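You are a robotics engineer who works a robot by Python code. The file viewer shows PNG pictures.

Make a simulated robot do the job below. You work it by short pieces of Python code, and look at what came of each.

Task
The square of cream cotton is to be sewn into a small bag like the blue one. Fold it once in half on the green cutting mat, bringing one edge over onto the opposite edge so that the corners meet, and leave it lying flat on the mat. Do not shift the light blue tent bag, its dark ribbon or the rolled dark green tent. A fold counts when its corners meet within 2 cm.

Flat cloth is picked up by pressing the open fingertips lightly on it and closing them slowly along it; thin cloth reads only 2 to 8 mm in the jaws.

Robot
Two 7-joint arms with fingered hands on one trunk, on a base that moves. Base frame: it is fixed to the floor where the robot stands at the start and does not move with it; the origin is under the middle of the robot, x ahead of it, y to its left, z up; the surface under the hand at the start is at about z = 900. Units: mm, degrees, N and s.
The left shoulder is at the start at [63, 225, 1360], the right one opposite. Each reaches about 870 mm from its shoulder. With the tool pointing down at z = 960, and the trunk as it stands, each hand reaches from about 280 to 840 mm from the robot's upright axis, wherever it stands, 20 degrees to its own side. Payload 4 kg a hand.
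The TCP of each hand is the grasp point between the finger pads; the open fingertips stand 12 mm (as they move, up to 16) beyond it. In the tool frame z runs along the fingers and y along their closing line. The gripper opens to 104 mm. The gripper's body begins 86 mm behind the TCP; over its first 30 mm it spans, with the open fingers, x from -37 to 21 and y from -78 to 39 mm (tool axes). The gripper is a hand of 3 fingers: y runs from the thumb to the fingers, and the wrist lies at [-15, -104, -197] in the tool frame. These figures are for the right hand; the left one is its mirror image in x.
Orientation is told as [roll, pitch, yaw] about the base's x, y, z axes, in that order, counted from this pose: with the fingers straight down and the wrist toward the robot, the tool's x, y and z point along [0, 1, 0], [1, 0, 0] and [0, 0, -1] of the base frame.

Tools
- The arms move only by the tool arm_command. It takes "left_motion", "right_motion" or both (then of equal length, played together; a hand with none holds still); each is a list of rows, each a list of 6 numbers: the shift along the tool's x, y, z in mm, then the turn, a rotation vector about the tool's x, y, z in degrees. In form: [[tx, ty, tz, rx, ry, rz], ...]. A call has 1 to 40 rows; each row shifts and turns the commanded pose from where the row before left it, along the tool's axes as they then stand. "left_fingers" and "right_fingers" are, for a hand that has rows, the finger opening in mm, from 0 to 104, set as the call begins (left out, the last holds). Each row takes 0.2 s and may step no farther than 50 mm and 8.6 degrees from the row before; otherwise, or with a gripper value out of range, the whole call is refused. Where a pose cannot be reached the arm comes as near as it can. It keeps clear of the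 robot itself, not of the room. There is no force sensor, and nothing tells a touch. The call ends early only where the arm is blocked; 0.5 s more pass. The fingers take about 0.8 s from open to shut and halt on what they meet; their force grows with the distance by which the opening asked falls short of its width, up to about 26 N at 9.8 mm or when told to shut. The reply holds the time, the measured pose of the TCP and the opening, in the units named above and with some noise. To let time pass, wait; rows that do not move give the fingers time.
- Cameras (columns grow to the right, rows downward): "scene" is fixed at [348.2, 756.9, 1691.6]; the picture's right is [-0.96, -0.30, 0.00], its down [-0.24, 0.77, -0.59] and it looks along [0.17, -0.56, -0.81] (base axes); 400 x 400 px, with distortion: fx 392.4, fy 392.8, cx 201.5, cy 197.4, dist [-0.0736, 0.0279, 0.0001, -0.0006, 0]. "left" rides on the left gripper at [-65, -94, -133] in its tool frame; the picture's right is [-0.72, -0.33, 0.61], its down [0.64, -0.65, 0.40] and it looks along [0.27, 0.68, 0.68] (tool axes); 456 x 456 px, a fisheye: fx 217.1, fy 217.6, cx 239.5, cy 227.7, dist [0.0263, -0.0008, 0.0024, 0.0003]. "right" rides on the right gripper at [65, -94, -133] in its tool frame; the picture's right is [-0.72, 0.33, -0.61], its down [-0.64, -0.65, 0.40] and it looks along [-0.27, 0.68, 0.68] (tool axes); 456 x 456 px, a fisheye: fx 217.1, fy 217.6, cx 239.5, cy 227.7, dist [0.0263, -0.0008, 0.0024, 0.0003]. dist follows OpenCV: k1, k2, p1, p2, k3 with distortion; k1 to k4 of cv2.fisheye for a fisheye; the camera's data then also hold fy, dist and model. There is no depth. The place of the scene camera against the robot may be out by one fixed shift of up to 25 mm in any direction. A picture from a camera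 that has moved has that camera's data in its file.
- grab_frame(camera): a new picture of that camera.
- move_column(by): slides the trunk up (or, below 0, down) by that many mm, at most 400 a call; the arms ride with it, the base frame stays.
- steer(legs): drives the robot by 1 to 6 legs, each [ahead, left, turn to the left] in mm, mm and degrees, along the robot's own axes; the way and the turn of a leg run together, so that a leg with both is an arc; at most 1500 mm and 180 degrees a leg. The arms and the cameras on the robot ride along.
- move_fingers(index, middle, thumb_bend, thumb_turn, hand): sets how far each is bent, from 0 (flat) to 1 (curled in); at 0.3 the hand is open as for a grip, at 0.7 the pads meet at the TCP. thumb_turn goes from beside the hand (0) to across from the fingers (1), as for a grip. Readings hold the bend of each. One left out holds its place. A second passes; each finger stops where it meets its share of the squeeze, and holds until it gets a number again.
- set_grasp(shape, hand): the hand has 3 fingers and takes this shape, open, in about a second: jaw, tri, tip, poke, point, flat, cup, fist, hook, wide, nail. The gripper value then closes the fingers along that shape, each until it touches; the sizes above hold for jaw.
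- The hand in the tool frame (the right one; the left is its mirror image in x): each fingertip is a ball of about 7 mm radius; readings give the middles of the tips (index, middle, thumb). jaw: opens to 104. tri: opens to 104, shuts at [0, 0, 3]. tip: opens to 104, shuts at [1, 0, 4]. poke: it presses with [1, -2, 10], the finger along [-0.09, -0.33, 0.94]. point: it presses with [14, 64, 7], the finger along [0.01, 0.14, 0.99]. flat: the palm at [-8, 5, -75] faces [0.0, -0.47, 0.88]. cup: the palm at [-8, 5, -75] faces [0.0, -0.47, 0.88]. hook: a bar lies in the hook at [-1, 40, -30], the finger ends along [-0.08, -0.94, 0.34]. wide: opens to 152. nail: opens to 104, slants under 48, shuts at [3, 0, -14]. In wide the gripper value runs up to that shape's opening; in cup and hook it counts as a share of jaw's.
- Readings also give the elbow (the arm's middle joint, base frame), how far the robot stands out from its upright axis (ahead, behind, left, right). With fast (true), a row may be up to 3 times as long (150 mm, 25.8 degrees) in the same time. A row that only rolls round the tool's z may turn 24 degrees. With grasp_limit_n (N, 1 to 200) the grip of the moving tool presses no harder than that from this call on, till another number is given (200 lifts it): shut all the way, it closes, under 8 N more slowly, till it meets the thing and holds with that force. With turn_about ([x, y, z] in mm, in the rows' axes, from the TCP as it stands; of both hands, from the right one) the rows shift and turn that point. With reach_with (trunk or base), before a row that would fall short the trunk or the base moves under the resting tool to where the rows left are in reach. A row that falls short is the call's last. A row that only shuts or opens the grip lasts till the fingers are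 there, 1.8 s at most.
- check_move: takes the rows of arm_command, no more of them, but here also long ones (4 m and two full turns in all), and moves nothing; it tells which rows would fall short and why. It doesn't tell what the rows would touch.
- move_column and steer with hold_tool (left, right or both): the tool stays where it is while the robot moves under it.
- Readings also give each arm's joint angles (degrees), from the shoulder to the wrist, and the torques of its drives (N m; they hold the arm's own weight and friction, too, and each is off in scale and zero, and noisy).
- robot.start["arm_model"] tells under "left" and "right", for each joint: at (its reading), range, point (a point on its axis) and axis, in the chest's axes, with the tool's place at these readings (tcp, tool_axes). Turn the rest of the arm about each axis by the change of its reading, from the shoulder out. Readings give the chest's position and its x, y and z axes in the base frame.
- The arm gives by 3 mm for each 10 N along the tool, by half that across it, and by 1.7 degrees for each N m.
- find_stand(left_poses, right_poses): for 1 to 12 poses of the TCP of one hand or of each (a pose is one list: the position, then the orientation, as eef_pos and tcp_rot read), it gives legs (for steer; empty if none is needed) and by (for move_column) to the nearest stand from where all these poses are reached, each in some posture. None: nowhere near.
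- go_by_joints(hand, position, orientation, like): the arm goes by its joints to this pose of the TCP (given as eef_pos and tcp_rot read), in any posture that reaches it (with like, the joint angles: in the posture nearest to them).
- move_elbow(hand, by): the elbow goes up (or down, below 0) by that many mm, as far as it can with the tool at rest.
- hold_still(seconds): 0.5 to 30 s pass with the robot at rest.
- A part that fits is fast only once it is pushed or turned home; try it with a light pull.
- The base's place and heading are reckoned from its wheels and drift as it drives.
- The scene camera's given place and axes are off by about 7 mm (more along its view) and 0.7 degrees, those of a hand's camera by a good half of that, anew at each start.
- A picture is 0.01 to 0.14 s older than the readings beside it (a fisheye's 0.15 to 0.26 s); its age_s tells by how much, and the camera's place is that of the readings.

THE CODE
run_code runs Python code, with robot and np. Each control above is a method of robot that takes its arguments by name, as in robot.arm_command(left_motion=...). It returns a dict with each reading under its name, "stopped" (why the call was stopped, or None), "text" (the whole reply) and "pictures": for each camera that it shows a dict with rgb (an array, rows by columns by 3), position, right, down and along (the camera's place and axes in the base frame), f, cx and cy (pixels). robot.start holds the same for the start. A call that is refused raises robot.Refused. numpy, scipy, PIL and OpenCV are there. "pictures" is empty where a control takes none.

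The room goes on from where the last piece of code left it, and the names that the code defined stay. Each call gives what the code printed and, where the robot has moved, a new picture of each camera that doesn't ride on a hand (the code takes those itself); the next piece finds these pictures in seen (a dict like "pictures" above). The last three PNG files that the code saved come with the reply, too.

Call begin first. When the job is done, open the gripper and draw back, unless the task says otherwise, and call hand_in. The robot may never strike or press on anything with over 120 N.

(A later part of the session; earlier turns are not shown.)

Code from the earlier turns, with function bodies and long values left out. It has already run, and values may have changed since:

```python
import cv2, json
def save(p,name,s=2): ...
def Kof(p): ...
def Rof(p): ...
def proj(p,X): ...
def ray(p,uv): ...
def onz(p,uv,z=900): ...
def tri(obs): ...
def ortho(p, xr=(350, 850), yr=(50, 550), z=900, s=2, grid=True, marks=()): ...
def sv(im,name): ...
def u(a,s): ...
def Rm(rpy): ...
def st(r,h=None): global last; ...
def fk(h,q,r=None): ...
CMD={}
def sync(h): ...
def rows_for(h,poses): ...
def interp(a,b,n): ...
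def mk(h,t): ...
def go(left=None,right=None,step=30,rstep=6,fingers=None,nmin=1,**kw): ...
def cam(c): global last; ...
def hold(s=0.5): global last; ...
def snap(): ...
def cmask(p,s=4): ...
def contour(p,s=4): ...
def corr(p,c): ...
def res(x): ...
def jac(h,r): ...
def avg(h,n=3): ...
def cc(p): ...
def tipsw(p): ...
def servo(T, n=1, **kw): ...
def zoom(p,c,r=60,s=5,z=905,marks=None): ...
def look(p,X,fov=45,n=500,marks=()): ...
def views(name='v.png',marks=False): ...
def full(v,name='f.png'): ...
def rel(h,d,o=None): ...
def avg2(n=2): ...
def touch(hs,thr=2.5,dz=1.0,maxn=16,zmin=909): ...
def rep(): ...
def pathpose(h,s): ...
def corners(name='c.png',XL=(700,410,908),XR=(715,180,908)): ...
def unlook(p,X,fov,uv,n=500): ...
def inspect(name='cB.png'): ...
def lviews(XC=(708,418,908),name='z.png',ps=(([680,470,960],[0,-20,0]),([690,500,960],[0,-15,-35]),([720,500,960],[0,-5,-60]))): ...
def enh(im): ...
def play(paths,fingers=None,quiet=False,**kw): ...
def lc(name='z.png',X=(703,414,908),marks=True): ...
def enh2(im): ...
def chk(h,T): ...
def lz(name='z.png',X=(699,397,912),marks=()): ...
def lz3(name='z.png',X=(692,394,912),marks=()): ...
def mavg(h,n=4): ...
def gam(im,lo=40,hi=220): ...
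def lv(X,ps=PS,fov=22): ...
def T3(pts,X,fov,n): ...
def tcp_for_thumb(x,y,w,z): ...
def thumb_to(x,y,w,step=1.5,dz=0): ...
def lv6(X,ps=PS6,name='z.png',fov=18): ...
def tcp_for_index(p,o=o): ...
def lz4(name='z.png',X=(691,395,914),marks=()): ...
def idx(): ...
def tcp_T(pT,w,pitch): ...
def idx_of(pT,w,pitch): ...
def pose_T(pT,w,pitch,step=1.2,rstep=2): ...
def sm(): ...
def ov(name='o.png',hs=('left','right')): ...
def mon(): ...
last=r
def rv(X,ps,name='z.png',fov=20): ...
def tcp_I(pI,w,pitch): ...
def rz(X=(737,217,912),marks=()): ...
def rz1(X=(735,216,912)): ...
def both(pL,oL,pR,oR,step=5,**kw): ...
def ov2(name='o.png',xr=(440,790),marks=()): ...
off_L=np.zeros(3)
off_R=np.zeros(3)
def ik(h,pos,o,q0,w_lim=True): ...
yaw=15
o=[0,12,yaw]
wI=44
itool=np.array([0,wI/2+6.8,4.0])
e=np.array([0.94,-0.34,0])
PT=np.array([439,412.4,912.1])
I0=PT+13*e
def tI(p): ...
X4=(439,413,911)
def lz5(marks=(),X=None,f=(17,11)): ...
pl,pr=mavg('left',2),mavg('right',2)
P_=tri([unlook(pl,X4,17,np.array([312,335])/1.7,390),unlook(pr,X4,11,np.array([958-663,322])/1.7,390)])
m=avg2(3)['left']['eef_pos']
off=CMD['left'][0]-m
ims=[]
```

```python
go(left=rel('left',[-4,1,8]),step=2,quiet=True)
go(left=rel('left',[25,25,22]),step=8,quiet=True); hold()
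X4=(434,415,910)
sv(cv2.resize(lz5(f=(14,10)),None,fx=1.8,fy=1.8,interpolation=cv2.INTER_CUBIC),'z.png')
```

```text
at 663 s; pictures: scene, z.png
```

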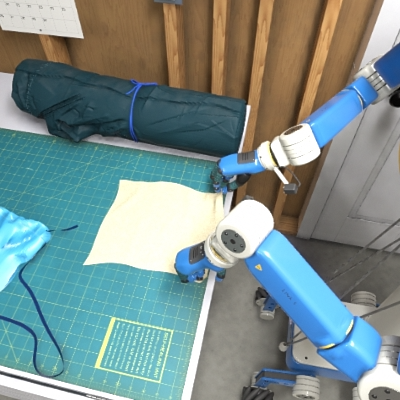

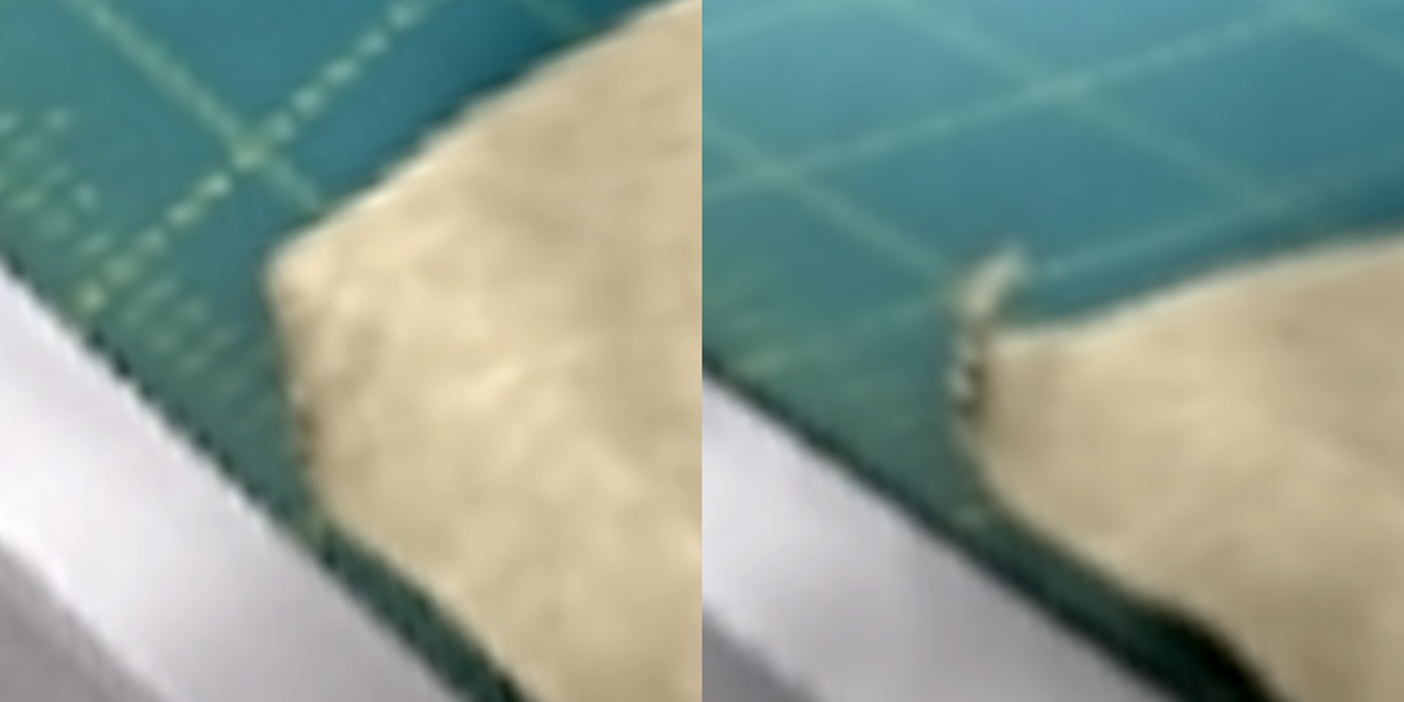

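```python
I0=np.array([449,410,0.])
go(left=(tI([I0[0],I0[1],925])+off,o),step=8,quiet=True)
servo({'left':tI([I0[0],I0[1],912.5])}); print(idx())
ims=[]
for mv in [-8*e+[0,0,-0.8],-5*e,-5*e,-7*e]:
    go(left=rel('left',mv),step=1,quiet=True); print(idx()); ims.append(lz5(X=(431,416,910)))
sv(np.vstack([np.hstack(ims[:2]),np.hstack(ims[2:])]),'z0.png')
go(left=rel('left',[0,0,12]),step=3,quiet=True)
go(left=rel('left',[30,22,22]),step=8,quiet=True); hold()
X4=(432,416,908)
sv(cv2.resize(lz5(f=(14,10)),None,fx=1.8,fy=1.8,interpolation=cv2.INTER_CUBIC),'z.png')
```

```text
[448.3 410.4 913.2]
[440.8 412.8 913.1]
[436.4 415.2 914. ]
[430.  416.6 914.1]
[424.6 419.7 913.2]
at 677 s; pictures: scene, z0.png, z.png
```

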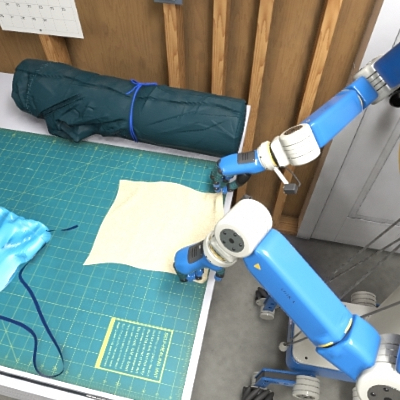

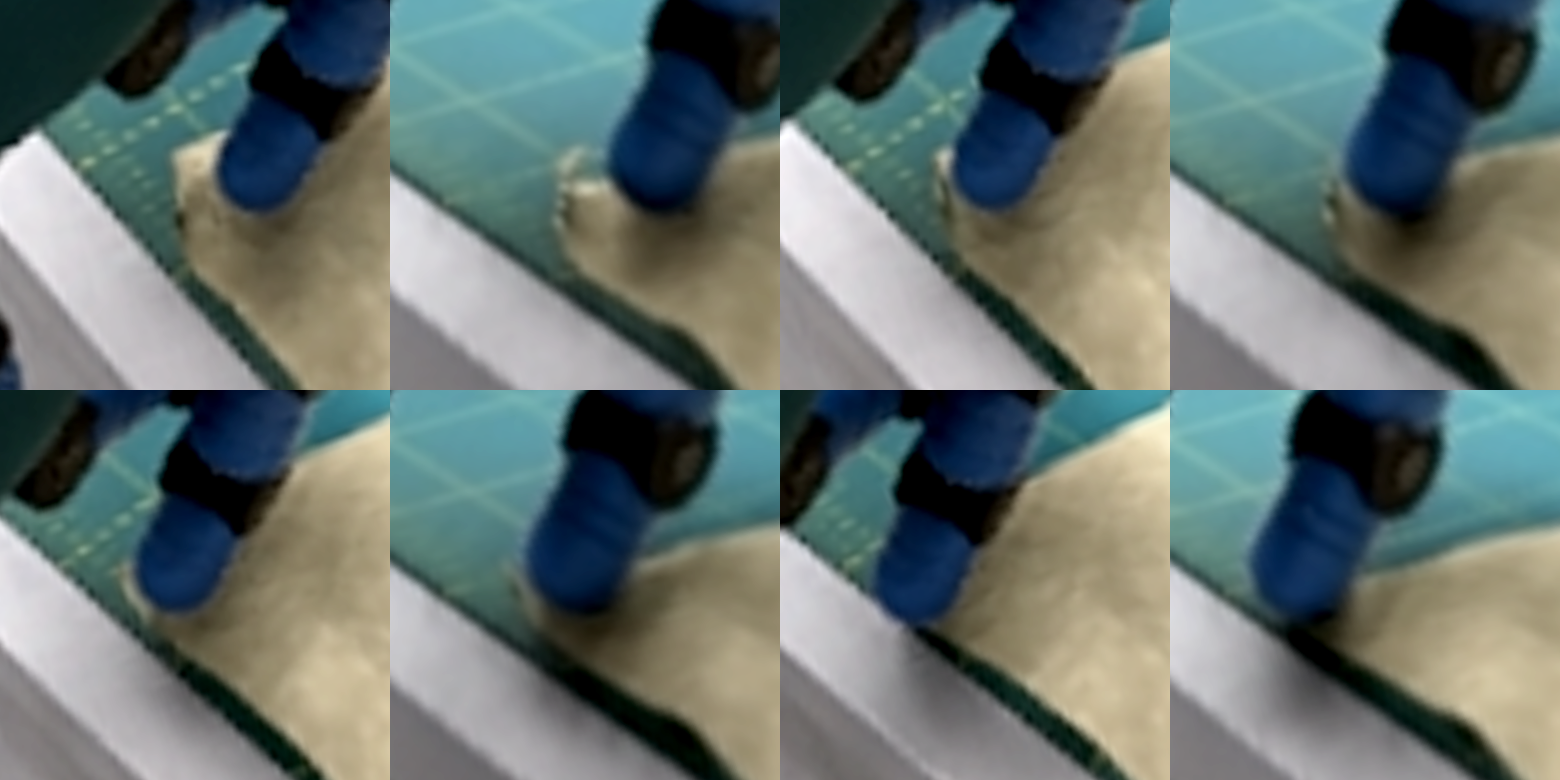

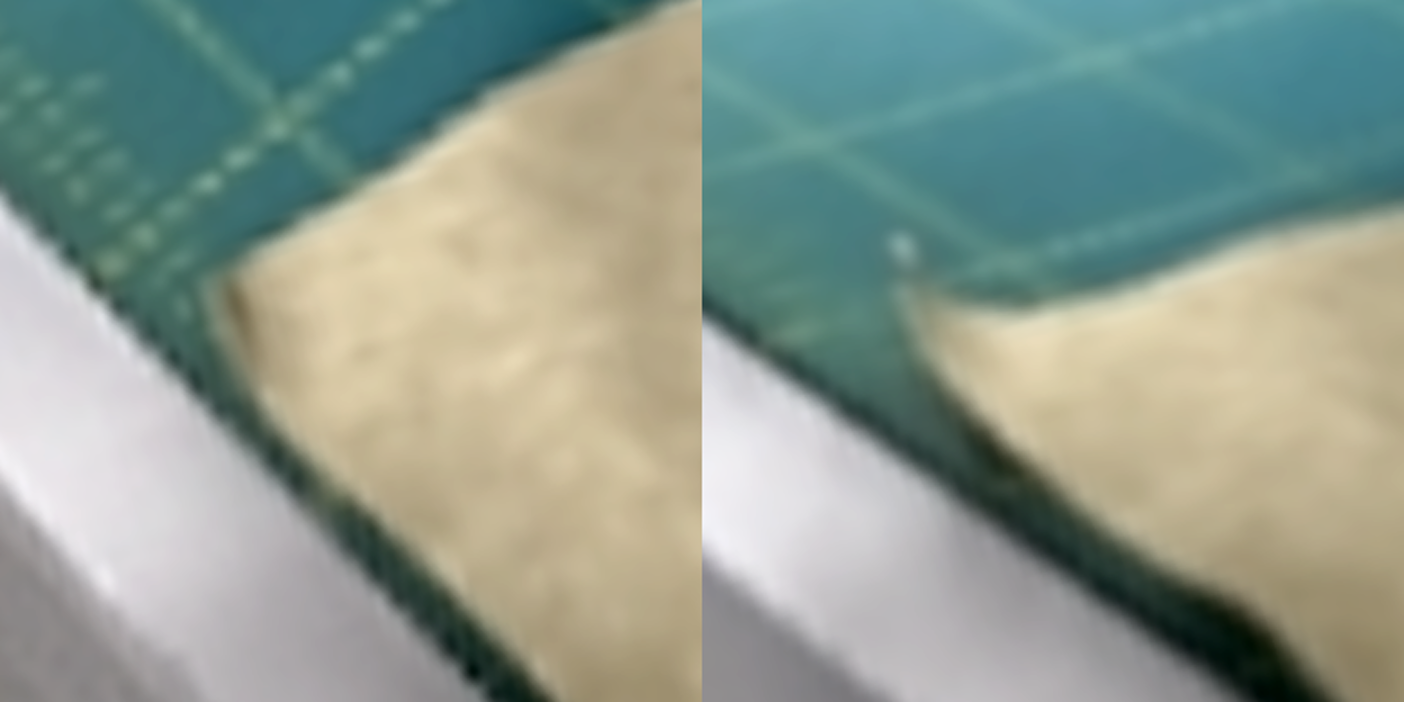

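```python
pl,pr=mavg('left',2),mavg('right',2)
a=tri([unlook(pl,X4,14,np.array([207,288])/1.8,390),unlook(pr,X4,10,np.array([900-702,236])/1.8,390)]); print(a)
b=tri([unlook(pl,X4,14,np.array([275,255])/1.8,390),unlook(pr,X4,10,np.array([1010-702,315])/1.8,390)]); print(b)
sv(gam(ortho(cc(pl),(400,480),(380,460),908,9,marks=[a[0]]),60,250),'o.png')
TLp=a[0]
yaw=-15; d=np.array([np.cos(np.radians(yaw)),np.sin(np.radians(yaw)),0])
T0=TLp-15*d+[0,-2,0]
go(left=(tcp_T([T0[0],T0[1],940],30,-4),[0,-4,yaw]),fingers={'left':30},step=10,nmin=5); print(last['left_joint angles'])
```

```text
(array([425.3790656 , 424.05752742, 914.359175  ]), [np.float64(0.10295874039750726), np.float64(0.1029587403975691)])
(array([433.58751766, 425.94509846, 905.74988669]), [np.float64(0.8669434395487174), np.float64(0.8669434395486467)])
  left t 679.0 [434.4, 420.7, 944.1] [0.1, -4.0, -15.3] err [ 1.7  0.6 -0.4] w 29.9
[0.8, 30.5, -24.6, 119.9, 18.1, -65.3, 16.1]
at 679 s; pictures: scene, o.png
```

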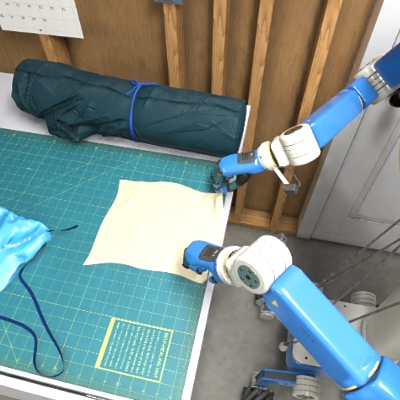

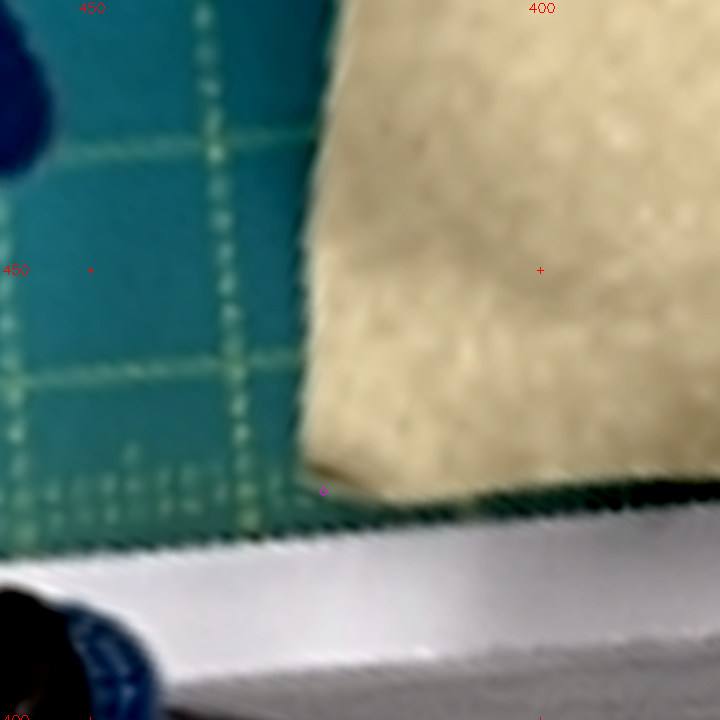

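```python
yaw=5; d=np.array([np.cos(np.radians(yaw)),np.sin(np.radians(yaw)),0]); o=[0,12,yaw]; wI=44; itool=np.array([0,wI/2+6.8,4.0])
go(left=(tI([462,412,935]),o),fingers={'left':wI},step=10,nmin=5)
go(left=(tI([462,412,922]),None),step=6,quiet=True)
servo({'left':tI([462,412,914])})
touch(['left'],thr=1.3,dz=0.7,maxn=12); print(idx())
go(left=rel('left',[-33,-3,0]),right=rel('right',[-26,-3,0]),step=2.5); print(idx()); rep()
go(left=rel('left',[0,0,30]),step=6,quiet=True); hold()
X4=(400,415,906)
pl,pr=mavg('left',2),mavg('right',2)
sv(cv2.resize(lz5(f=(22,14)),None,fx=1.8,fy=1.8,interpolation=cv2.INTER_CUBIC),'z.png')
sv(gam(ortho(cc(pl),(370,450),(375,455),900,9),60,250),'o.png')
```

```text
left t 680.4 [436.4, 408.3, 941.6] [-0.2, 12.3, 4.9] err [ 1.6 -1.3 -3.3] w 42.9
 left cmd 924.4 z 923.3 F -0.0 |
 left cmd 923.7 z 922.5 F 0.1 |
 left cmd 923.0 z 922.5 F -0.3 |
 left cmd 922.3 z 922.6 F -0.2 |
 left cmd 921.6 z 920.1 F 2.6 |
[463.2 411.2 910.2]
  left t 695.9 [402.6, 405.7, 920.1] [-0.2, 12.0, 4.8] err [ 1.1 -1.3 -1.5] w 42.1
  right t 695.9 [429.2, 182.4, 926.3] [0.1, -18.0, 12.2] err [-0.8  0.4  0.3] w 2.4
[430.4 408.  910.2]
left [402.6, 405.7, 920.1] [-0.2, 12.0, 4.8] w 42.1 [[0.0, 29.3, 3.9], [8.7, -4.4, -46.6], [-0.5, -29.9, 3.6]] [0.53, 0.93, 0.53, 1.0] [10.96, 1.65, 2.66, 3.71, 0.0, 0.28, 0.09]
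right [429.2, 182.4, 926.3] [0.1, -18.0, 12.2] w 2.4 [[1.4, 8.0, 4.1], [-9.3, -3.7, -47.8], [-0.2, -6.6, 2.3]] [0.7, 0.94, 0.71, 1.0] [5.04, 2.31, 3.5, 7.13, -0.66, 0.32, 0.01]
at 698 s; pictures: scene, z.png, o.png
```

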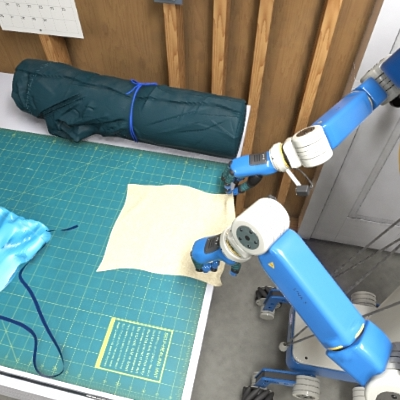

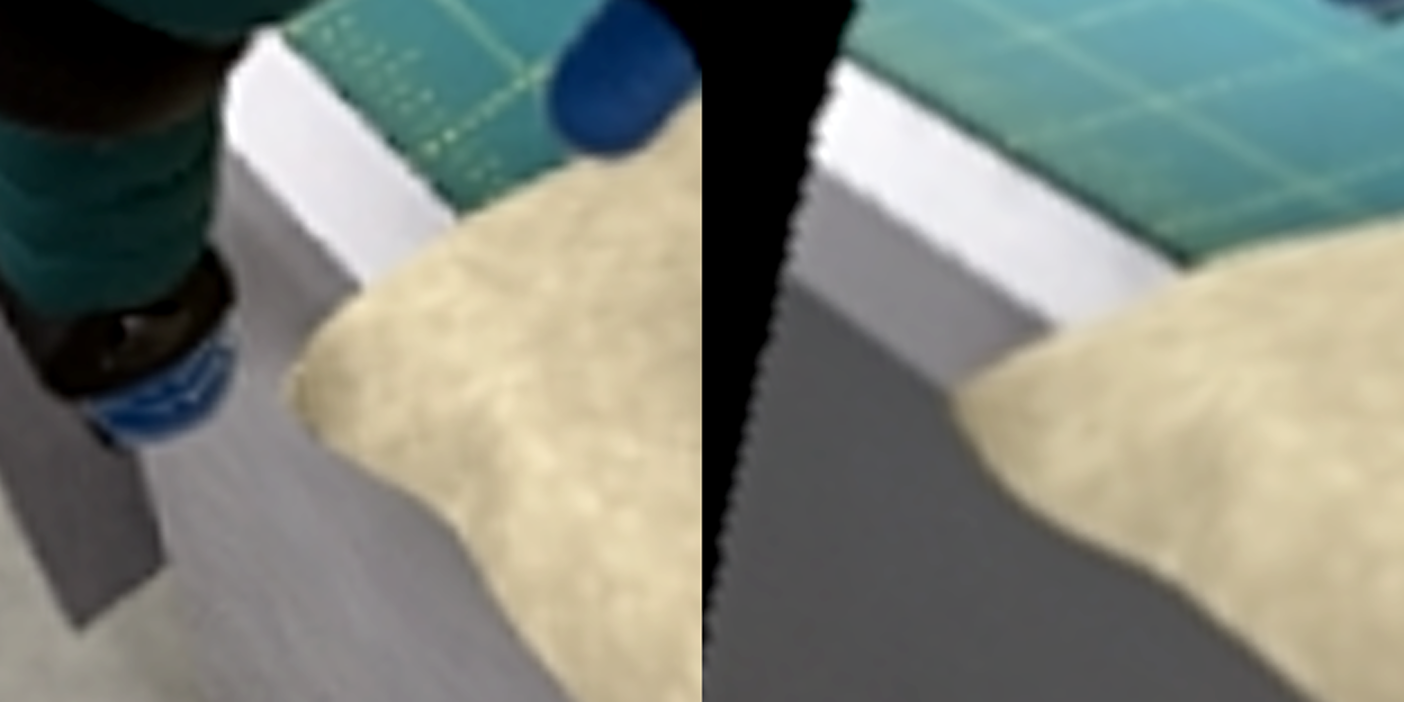

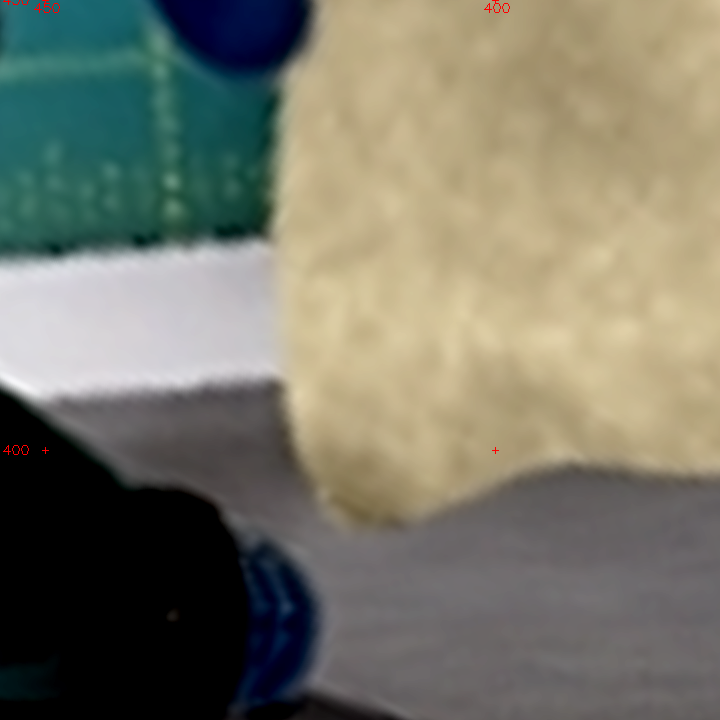

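```python
a=tri([unlook(pl,X4,22,np.array([286,385])/1.8,390),unlook(pr,X4,14,np.array([946-702,398])/1.8,390)]); print(a)
yaw=-5; d=np.array([np.cos(np.radians(yaw)),np.sin(np.radians(yaw)),0]); pt=-35
chk('left',[(tcp_T([372,416,925],44,pt),[0,pt,yaw]),(tcp_T([375,416,885],44,pt),[0,pt,yaw]),(tcp_T([396,415,885],44,pt),[0,pt,yaw])])
go(left=(tcp_T([372,416,930],44,pt),[0,pt,yaw]),step=10,rstep=4); print(last['left_joint angles'],last['left_elbow'])
go(left=(tcp_T([374,416,886],44,pt),None),step=6,quiet=True)
servo({'left':tcp_T([376,416,886],44,pt)})
m=avg2(3)['left']['eef_pos']; off=CMD['left'][0]-m
go(left=(tcp_T([393,415,886],44,pt)+off,None),step=3,quiet=True); hold()
print(tipsw(snap()['left']).round(1))
X4=(398,416,902)
sv(cv2.resize(lz5(f=(26,16),marks=[a[0]]),None,fx=1.8,fy=1.8,interpolation=cv2.INTER_CUBIC),'z.png')
```

```text
(array([391.34692682, 417.44715427, 902.36229011]), [np.float64(0.7949251875734539), np.float64(0.7949251875733371)])
every row is in reach
left fingertips at the last pose, as now bent (base frame): [[445.0, 410.0, 916.0], [390.0, 424.0, 939.0], [397.0, 414.0, 883.0]]
  left t 701.0 [396.4, 413.4, 948.5] [-0.2, -35.0, -5.2] err [ 1.7 -0.6 -1. ] w 43.2
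[-24.9, 23.5, -26.0, 122.7, -30.0, -23.7, 42.6] [-103.7, 556.8, 1076.5]
[[440.4 409.8 918.5]
 [384.8 423.6 940.6]
 [391.8 413.5 884.8]]
at 709 s; pictures: scene, z.png
```

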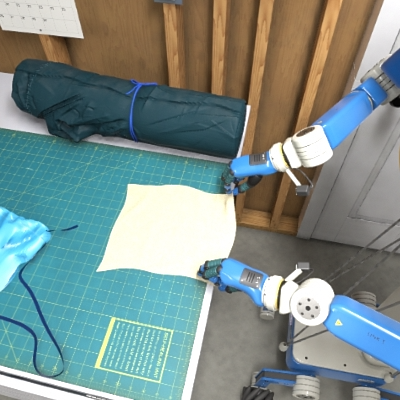

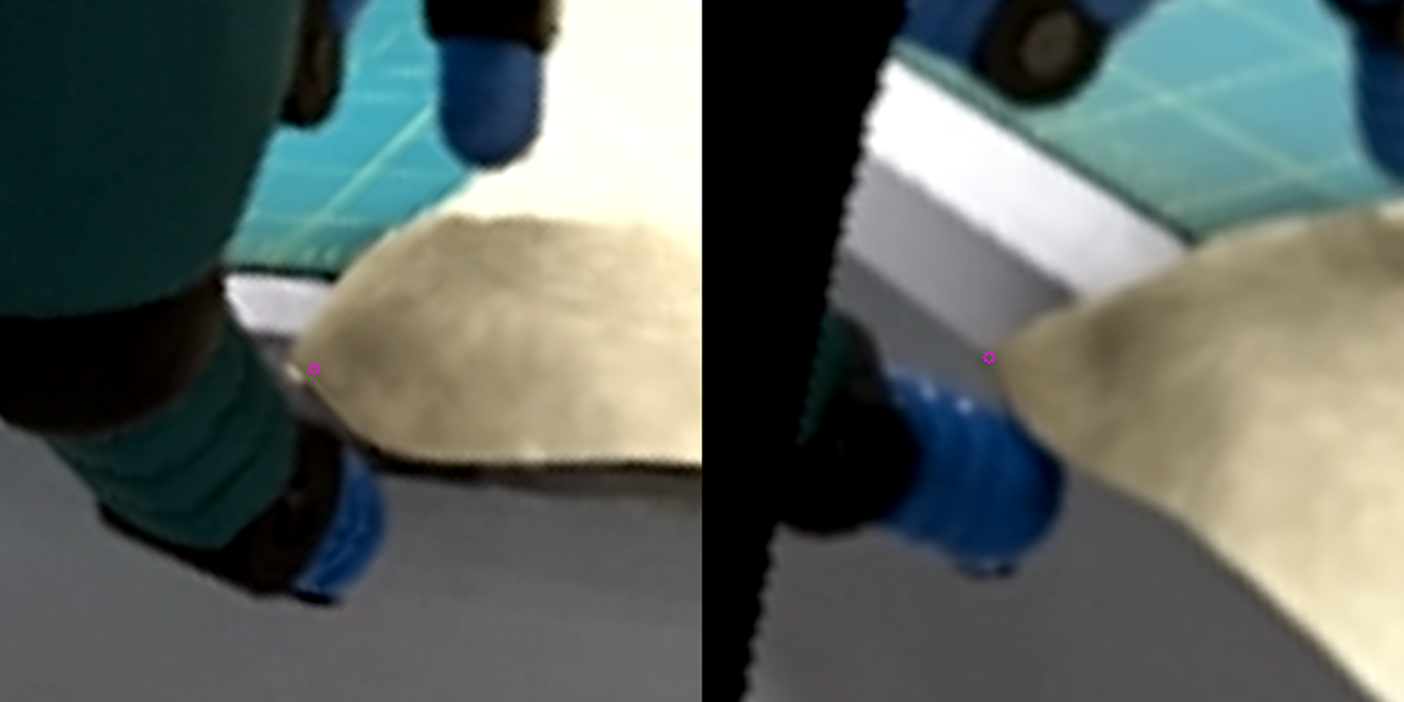

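```python
ims=[]
def pose_T2(pT,w,step=1.5):
    go(left=(tcp_T(pT,w,pt)+off,None),fingers={'left':w},step=step,nmin=3,quiet=True)
    t=tipsw(snap()['left']); print(w,'I',t[0].round(1),'T',t[2].round(1),last['left_gripper_width'])
pose_T2([398,416,888],44); pose_T2([399,416,902],44); ims.append(lz5(X=(402,416,910),f=(22,14)))
pose_T2([403,416,910],34); pose_T2([407,416,914],24); ims.append(lz5(X=(408,416,916),f=(22,14)))
pose_T2([408,416,915],14); ims.append(lz5(X=(408,416,916),f=(22,14)))
sv(np.vstack(ims),'z.png')
```

```text
44 I [445.  412.  921.3] T [396.4 415.7 887.6] 43.2
44 I [447.8 412.2 935.6] T [399.2 415.9 901.9] 43.2
34 I [443.1 414.  938.2] T [403.9 417.1 911.2] 31.9
24 I [440.4 413.9 936.3] T [406.3 416.7 914.8] 22.1
14 I [431.3 413.7 930.5] T [406.7 416.1 914.3] 14.7
at 716 s; pictures: scene, z.png
```

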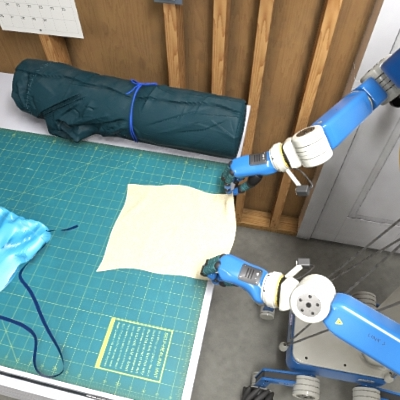

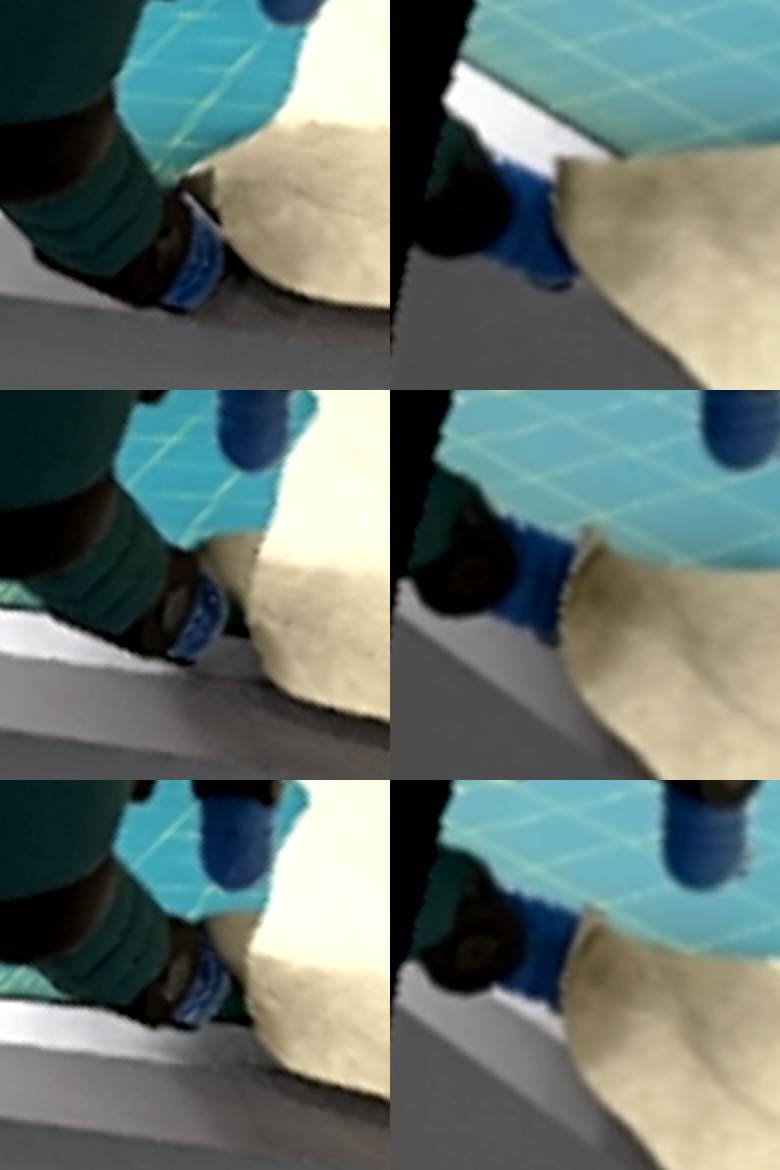

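```python
pT=np.array([409,416,914.])
ps=[]
for k,pp in enumerate(np.linspace(-35,-10,11)[1:]):
    ps.append((tcp_T(pT,14,pp)+off,Rm([0,pp,yaw])))
play({'left':ps},quiet=True); pt=-10
t=tipsw(snap()['left']); print(t[0].round(1),t[2].round(1))
ims=[lz5(X=(413,416,916),f=(20,13))]
pose_T2([410,416,914],8); ims.append(lz5(X=(413,416,916),f=(20,13)))
sv(cv2.resize(np.vstack(ims),None,fx=1.4,fy=1.4,interpolation=cv2.INTER_CUBIC),'z.png')
```

```text
[439.4 413.8 919.6] [410.4 416.7 915.5]
8 I [428.  414.5 917.8] T [414.  416.5 916.4] 10.8
at 721 s; pictures: scene, z.png
```

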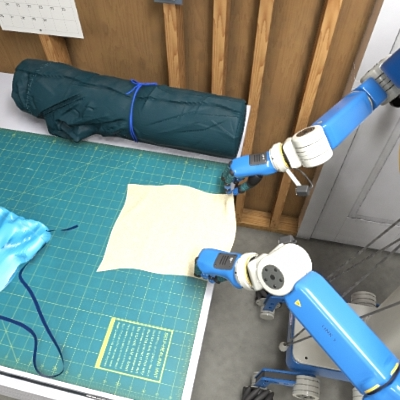

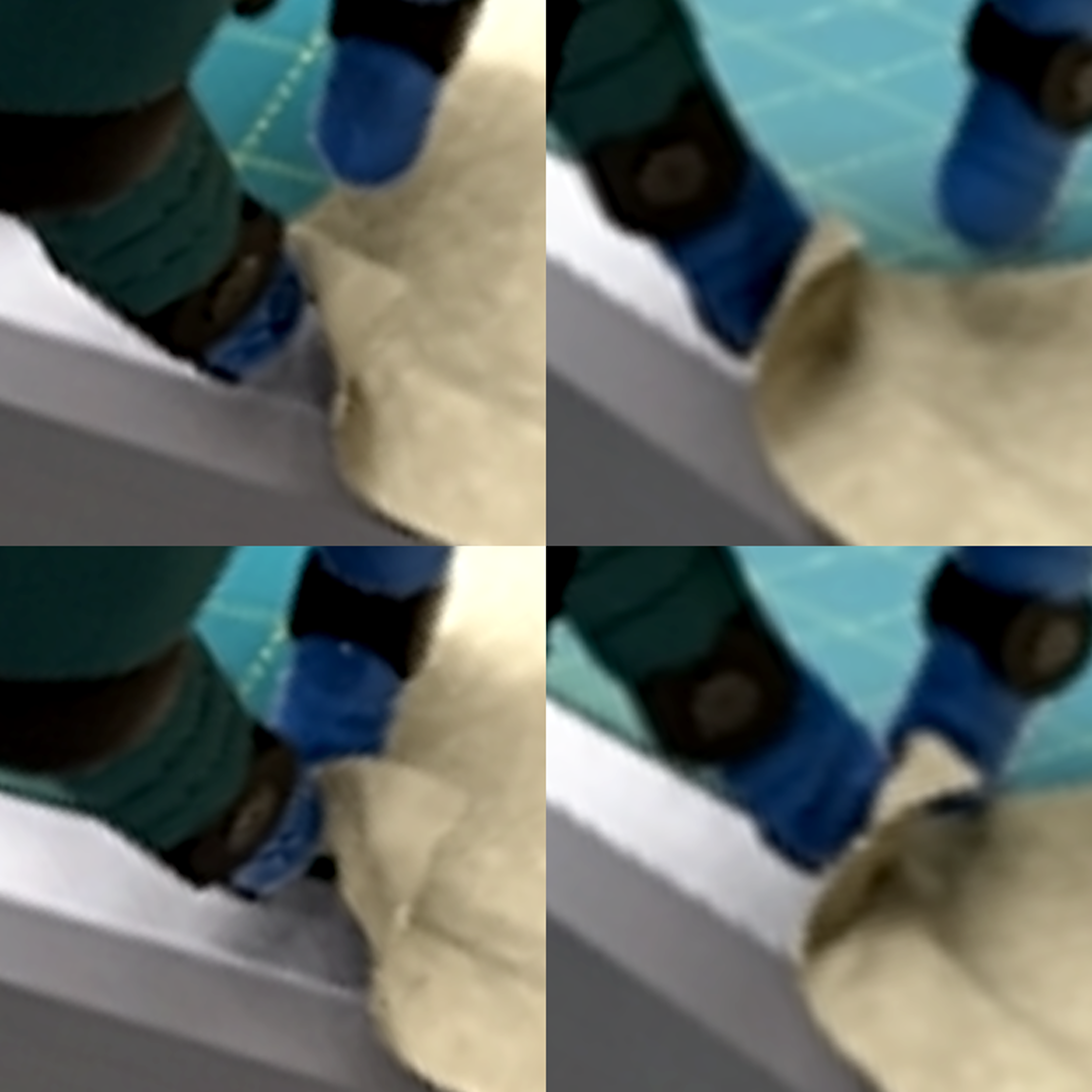

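```python
pose_T2([409,416,914],30)
ps=[(tcp_T([409-9*k,416,914-2*k],30,-10-25*k)+off,Rm([0,-10-25*k,yaw])) for k in np.linspace(0,1,11)[1:]]
play({'left':ps},quiet=True); pt=-35
pose_T2([392,416,905],44,step=2); pose_T2([378,418,890],44,step=3); hold()
X4=(400,414,905)
sv(cv2.resize(lz5(f=(24,15)),None,fx=1.8,fy=1.8,interpolation=cv2.INTER_CUBIC),'z.png')
```

```text
30 I [452.6 411.1 921.3] T [409.2 415.7 915. ] 32.3
44 I [439.7 412.1 939.4] T [391.2 417.  906.2] 44.7
44 I [425.4 414.3 923. ] T [376.9 419.2 889.8] 44.7
at 728 s; pictures: scene, z.png
```

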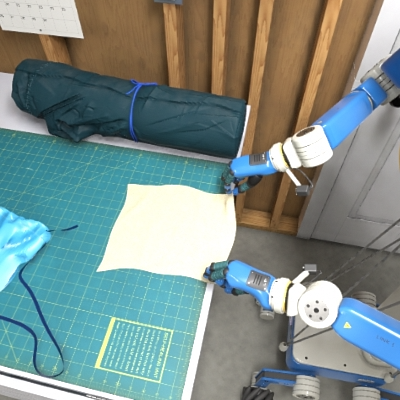

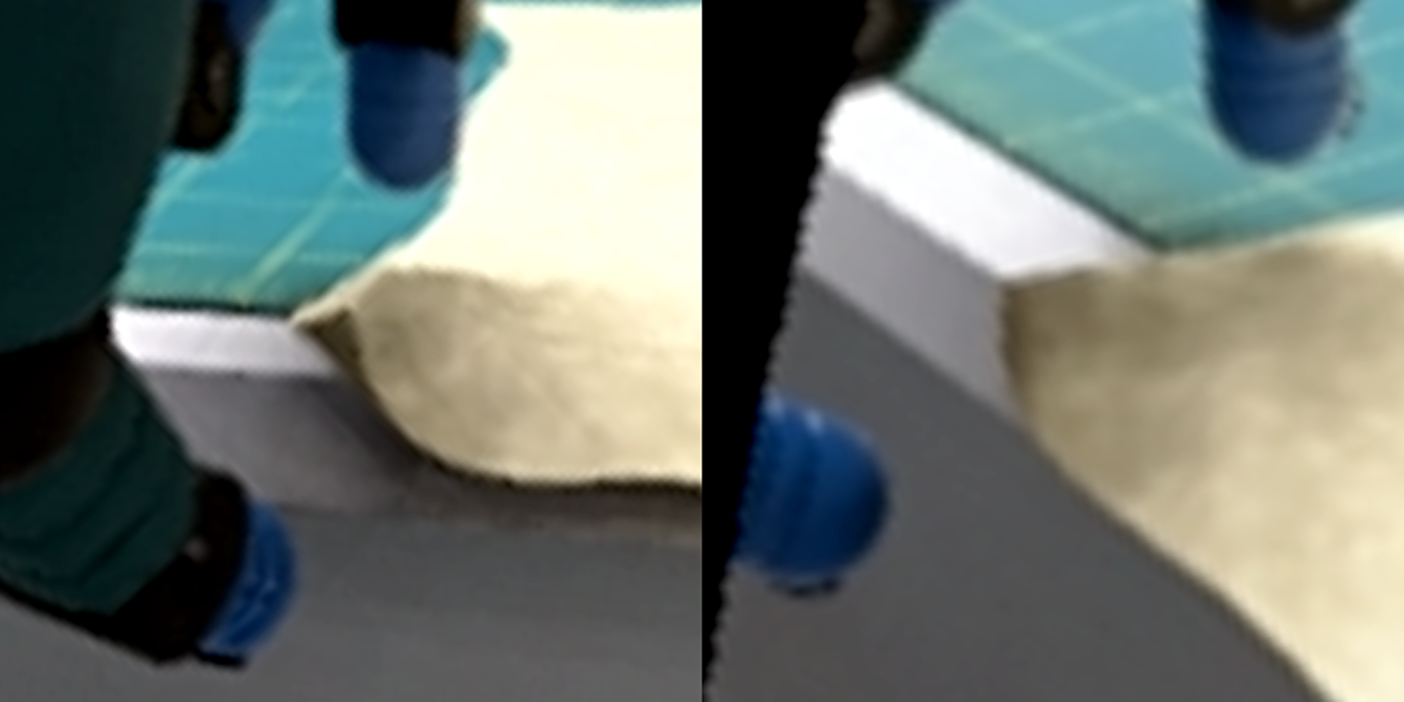

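```python
pl,pr=mavg('left',2),mavg('right',2)
a=tri([unlook(pl,X4,24,np.array([350,305])/1.8,390),unlook(pr,X4,15,np.array([1003-702,283])/1.8,390)]); print(a)
b=tri([unlook(pl,X4,24,np.array([385,415])/1.8,390),unlook(pr,X4,15,np.array([1030-702,430])/1.8,390)]); print(b)
TLp=a[0]; yaw=-32; pt=-35; oN=[0,pt,yaw]; Rn=Rm(oN)
N=TLp+6.0*Rn[:,2]; print('N',N)
tcpN=N-3.4*Rn[:,2]
chk('left',[(tcpN+[-8,5,15],oN),(tcpN,oN)])
go(left=(CMD['left'][0]+[0,5,18],None),step=5,quiet=True)
go(left=(tcpN+[-6,4,18]+off,oN),step=5,rstep=3,fingers={'left':34}); print(last['left_joint angles'])
servo({'left':tcpN+[-3,2,8]})
servo({'left':tcpN}); hold()
print(tipsw(snap()['left']).round(1))
X4=tuple(N)
sv(cv2.resize(lz5(f=(22,14),marks=[TLp,N]),None,fx=1.8,fy=1.8,interpolation=cv2.INTER_CUBIC),'z.png')
```

```text
(array([393.95756852, 412.55205896, 913.20471487]), [np.float64(1.0543018124287364), np.float64(1.0543018124286412)])
(array([394.5478908 , 408.60784413, 900.52313182]), [np.float64(0.004795548731153507), np.float64(0.004795548731249042)])
N [396.87609095 410.72836374 908.28980261]
every row is in reach
left fingertips at the last pose, as now bent (base frame): [[417.0, 397.0, 923.0], [374.0, 435.0, 946.0], [375.0, 423.0, 890.0]]
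  left t 732.5 [387.8, 416.3, 928.7] [-0.1, -34.9, -31.8] err [-1.  -0.2 -1.7] w 34.8
[-11.2, 50.8, -35.3, 115.2, -13.9, -3.1, 47.3]
[[413.5 400.6 922.9]
 [373.4 435.8 948.9]
 [378.3 421.4 895.6]]
at 737 s; pictures: scene, z.png
```

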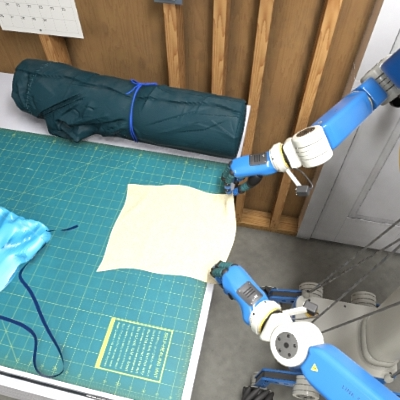

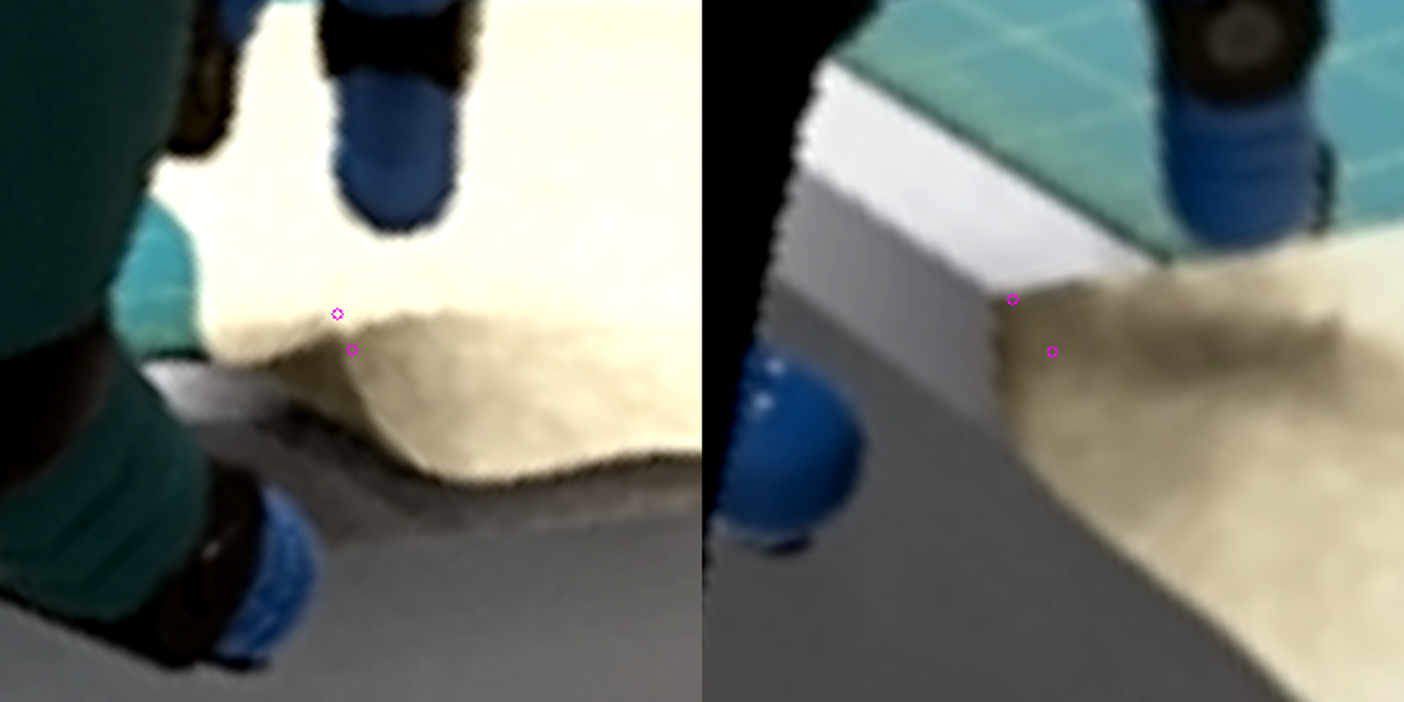

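```python
go(left=rel('left',2*Rn[:,2]+[-1,1,-0.5]),quiet=True)
ims=[]
for w in [20,13,7]:
    go(left=rel('left',[0,0,0]),fingers={'left':w},nmin=4,quiet=True); t=tipsw(snap()['left']); print(w,t[0].round(1),t[2].round(1),last['left_gripper_width']); ims.append(lz5(f=(20,13)))
sv(np.vstack(ims),'z.png'); print(last['left_joint angles'])
```

```text
20 [407.3 402.8 915.2] [384.7 419.1 896.5] 20.0
13 [406.6 403.6 915.1] [387.3 416.6 898.8] 11.0
7 [400.8 408.  911.9] [389.4 413.7 903.8] 9.2
[-10.0, 47.9, -36.1, 111.0, -14.6, -1.4, 46.3]
at 743 s; pictures: scene, z.png
```

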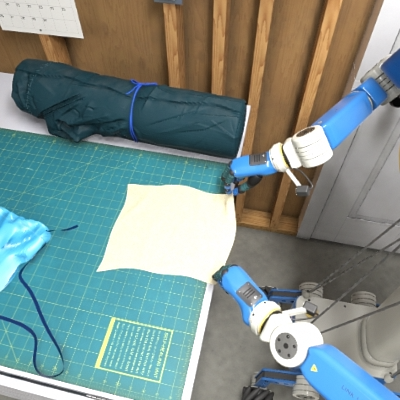

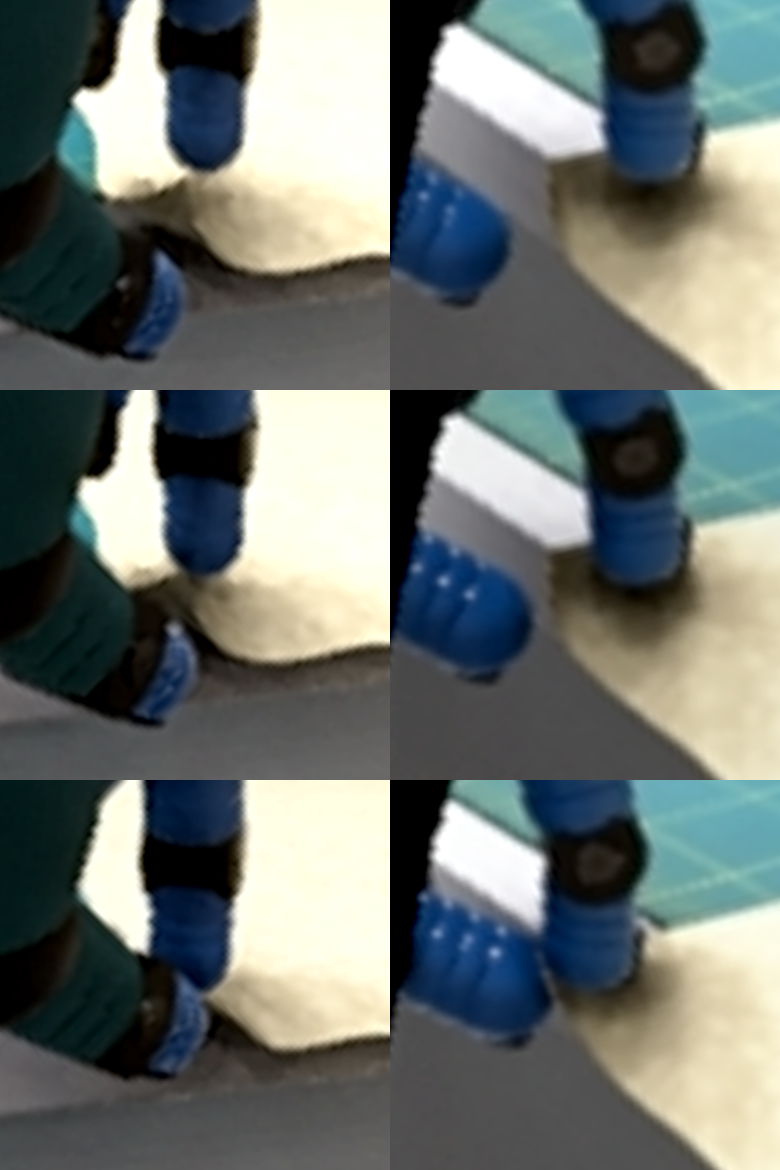

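```python
go(left=rel('left',[0,0,0]),fingers={'left':3},nmin=4,quiet=True)
go(left=rel('left',[6,0,16]),step=2,quiet=True); hold(); rep()
sv(cv2.resize(lz5(X=(404,411,918),f=(24,15)),None,fx=1.8,fy=1.8,interpolation=cv2.INTER_CUBIC),'z.png')
```

```text
left [400.9, 412.4, 927.6] [-0.2, -34.9, -31.9] w 9.5 [[-1.3, 6.4, 1.7], [8.0, -1.9, -57.7], [-0.6, -6.4, 1.2]] [0.71, 1.0, 0.67, 1.0] [6.63, 5.79, 4.43, 3.89, 0.16, 0.64, 0.13]
right [430.1, 183.4, 925.6] [0.1, -18.0, 12.2] w 2.4 [[1.4, 8.0, 4.1], [-9.3, -3.7, -47.8], [-0.2, -6.6, 2.3]] [0.7, 0.94, 0.71, 1.0] [5.6, 1.68, 3.51, 6.98, -0.57, 0.24, -0.03]
at 749 s; pictures: scene, z.png
```

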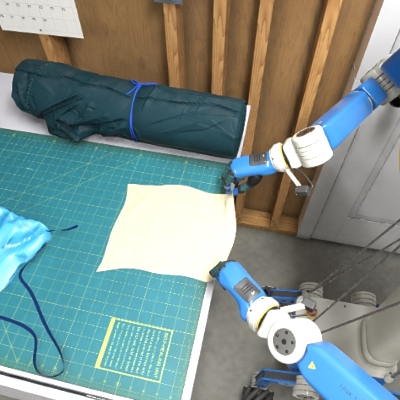

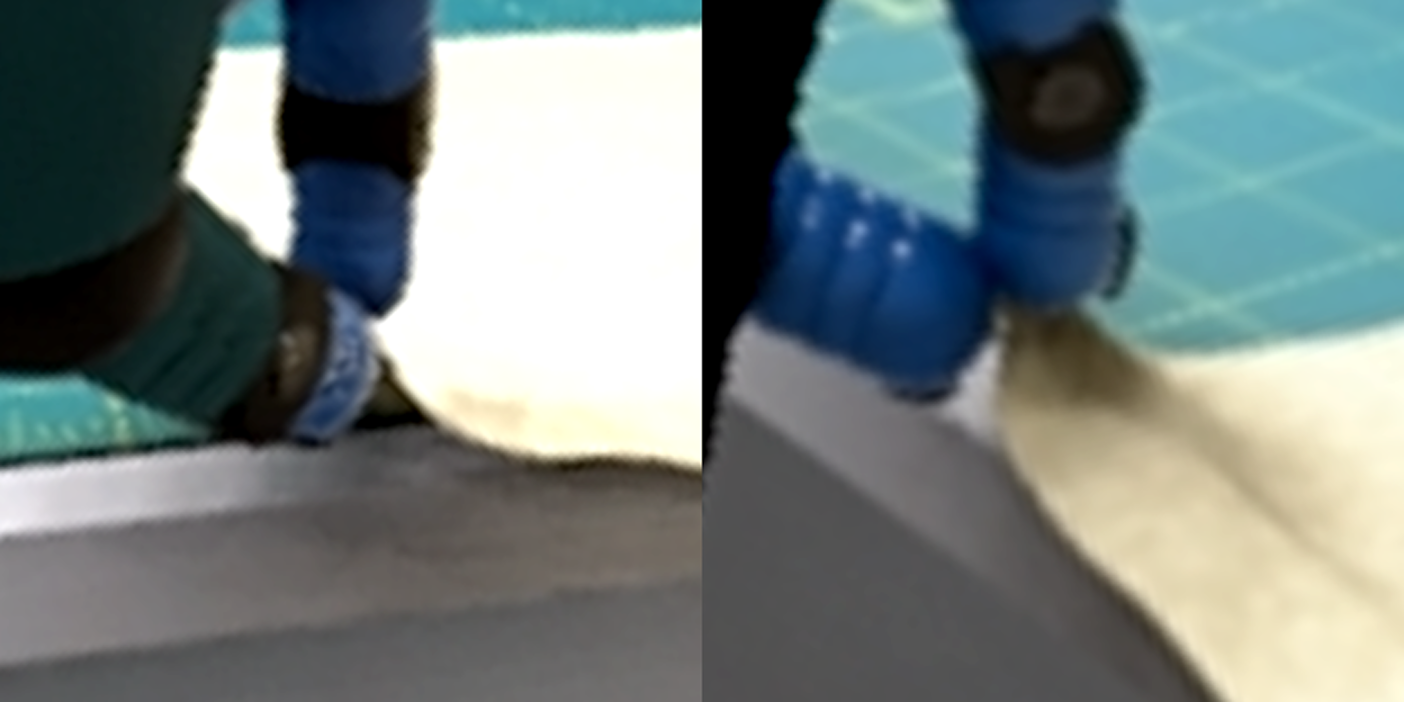

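```python
def nip(h):
    a=avg2(2)[h]; t=np.array(a['fingertips']); return a['eef_pos']+Rm(a['tcp_rot'])@((t[0]+t[2])/2)
def offs():
    global off_L,off_R
    a=avg2(3); off_L=CMD['left'][0]-a['left']['eef_pos']; off_R=CMD['right'][0]-a['right']['eef_pos']; print('off',off_L.round(1),off_R.round(1))
offs()
both([408,412,936],[0,-22,-25],[436,184,936],[0,-16,10],step=3); print(last['left_joint angles'])
both([425,414,955],[0,-12,-8],[452,184,955],[0,-12,6],step=3); print(last['left_joint angles'],last['right_joint angles'])
v=ov2('o1.png',xr=(400,750)); full(v)
```

```text
off [0.6 0.7 1. ] [-0.1 -1.4  0.4]
[408.7, 413.0, 935.9] [436.0, 182.5, 936.0] 9.5 2.4
[2.5, 55.9, -45.6, 121.4, -4.2, -28.4, 50.5]
[425.8, 414.4, 954.2] [453.1, 183.1, 955.6] 9.5 2.4
[8.5, 49.0, -44.7, 125.7, 1.5, -58.0, 54.3] [9.1, 31.5, -46.8, 122.4, -12.9, -75.2, 58.5]
at 757 s; pictures: scene, o1.png, f.png
```

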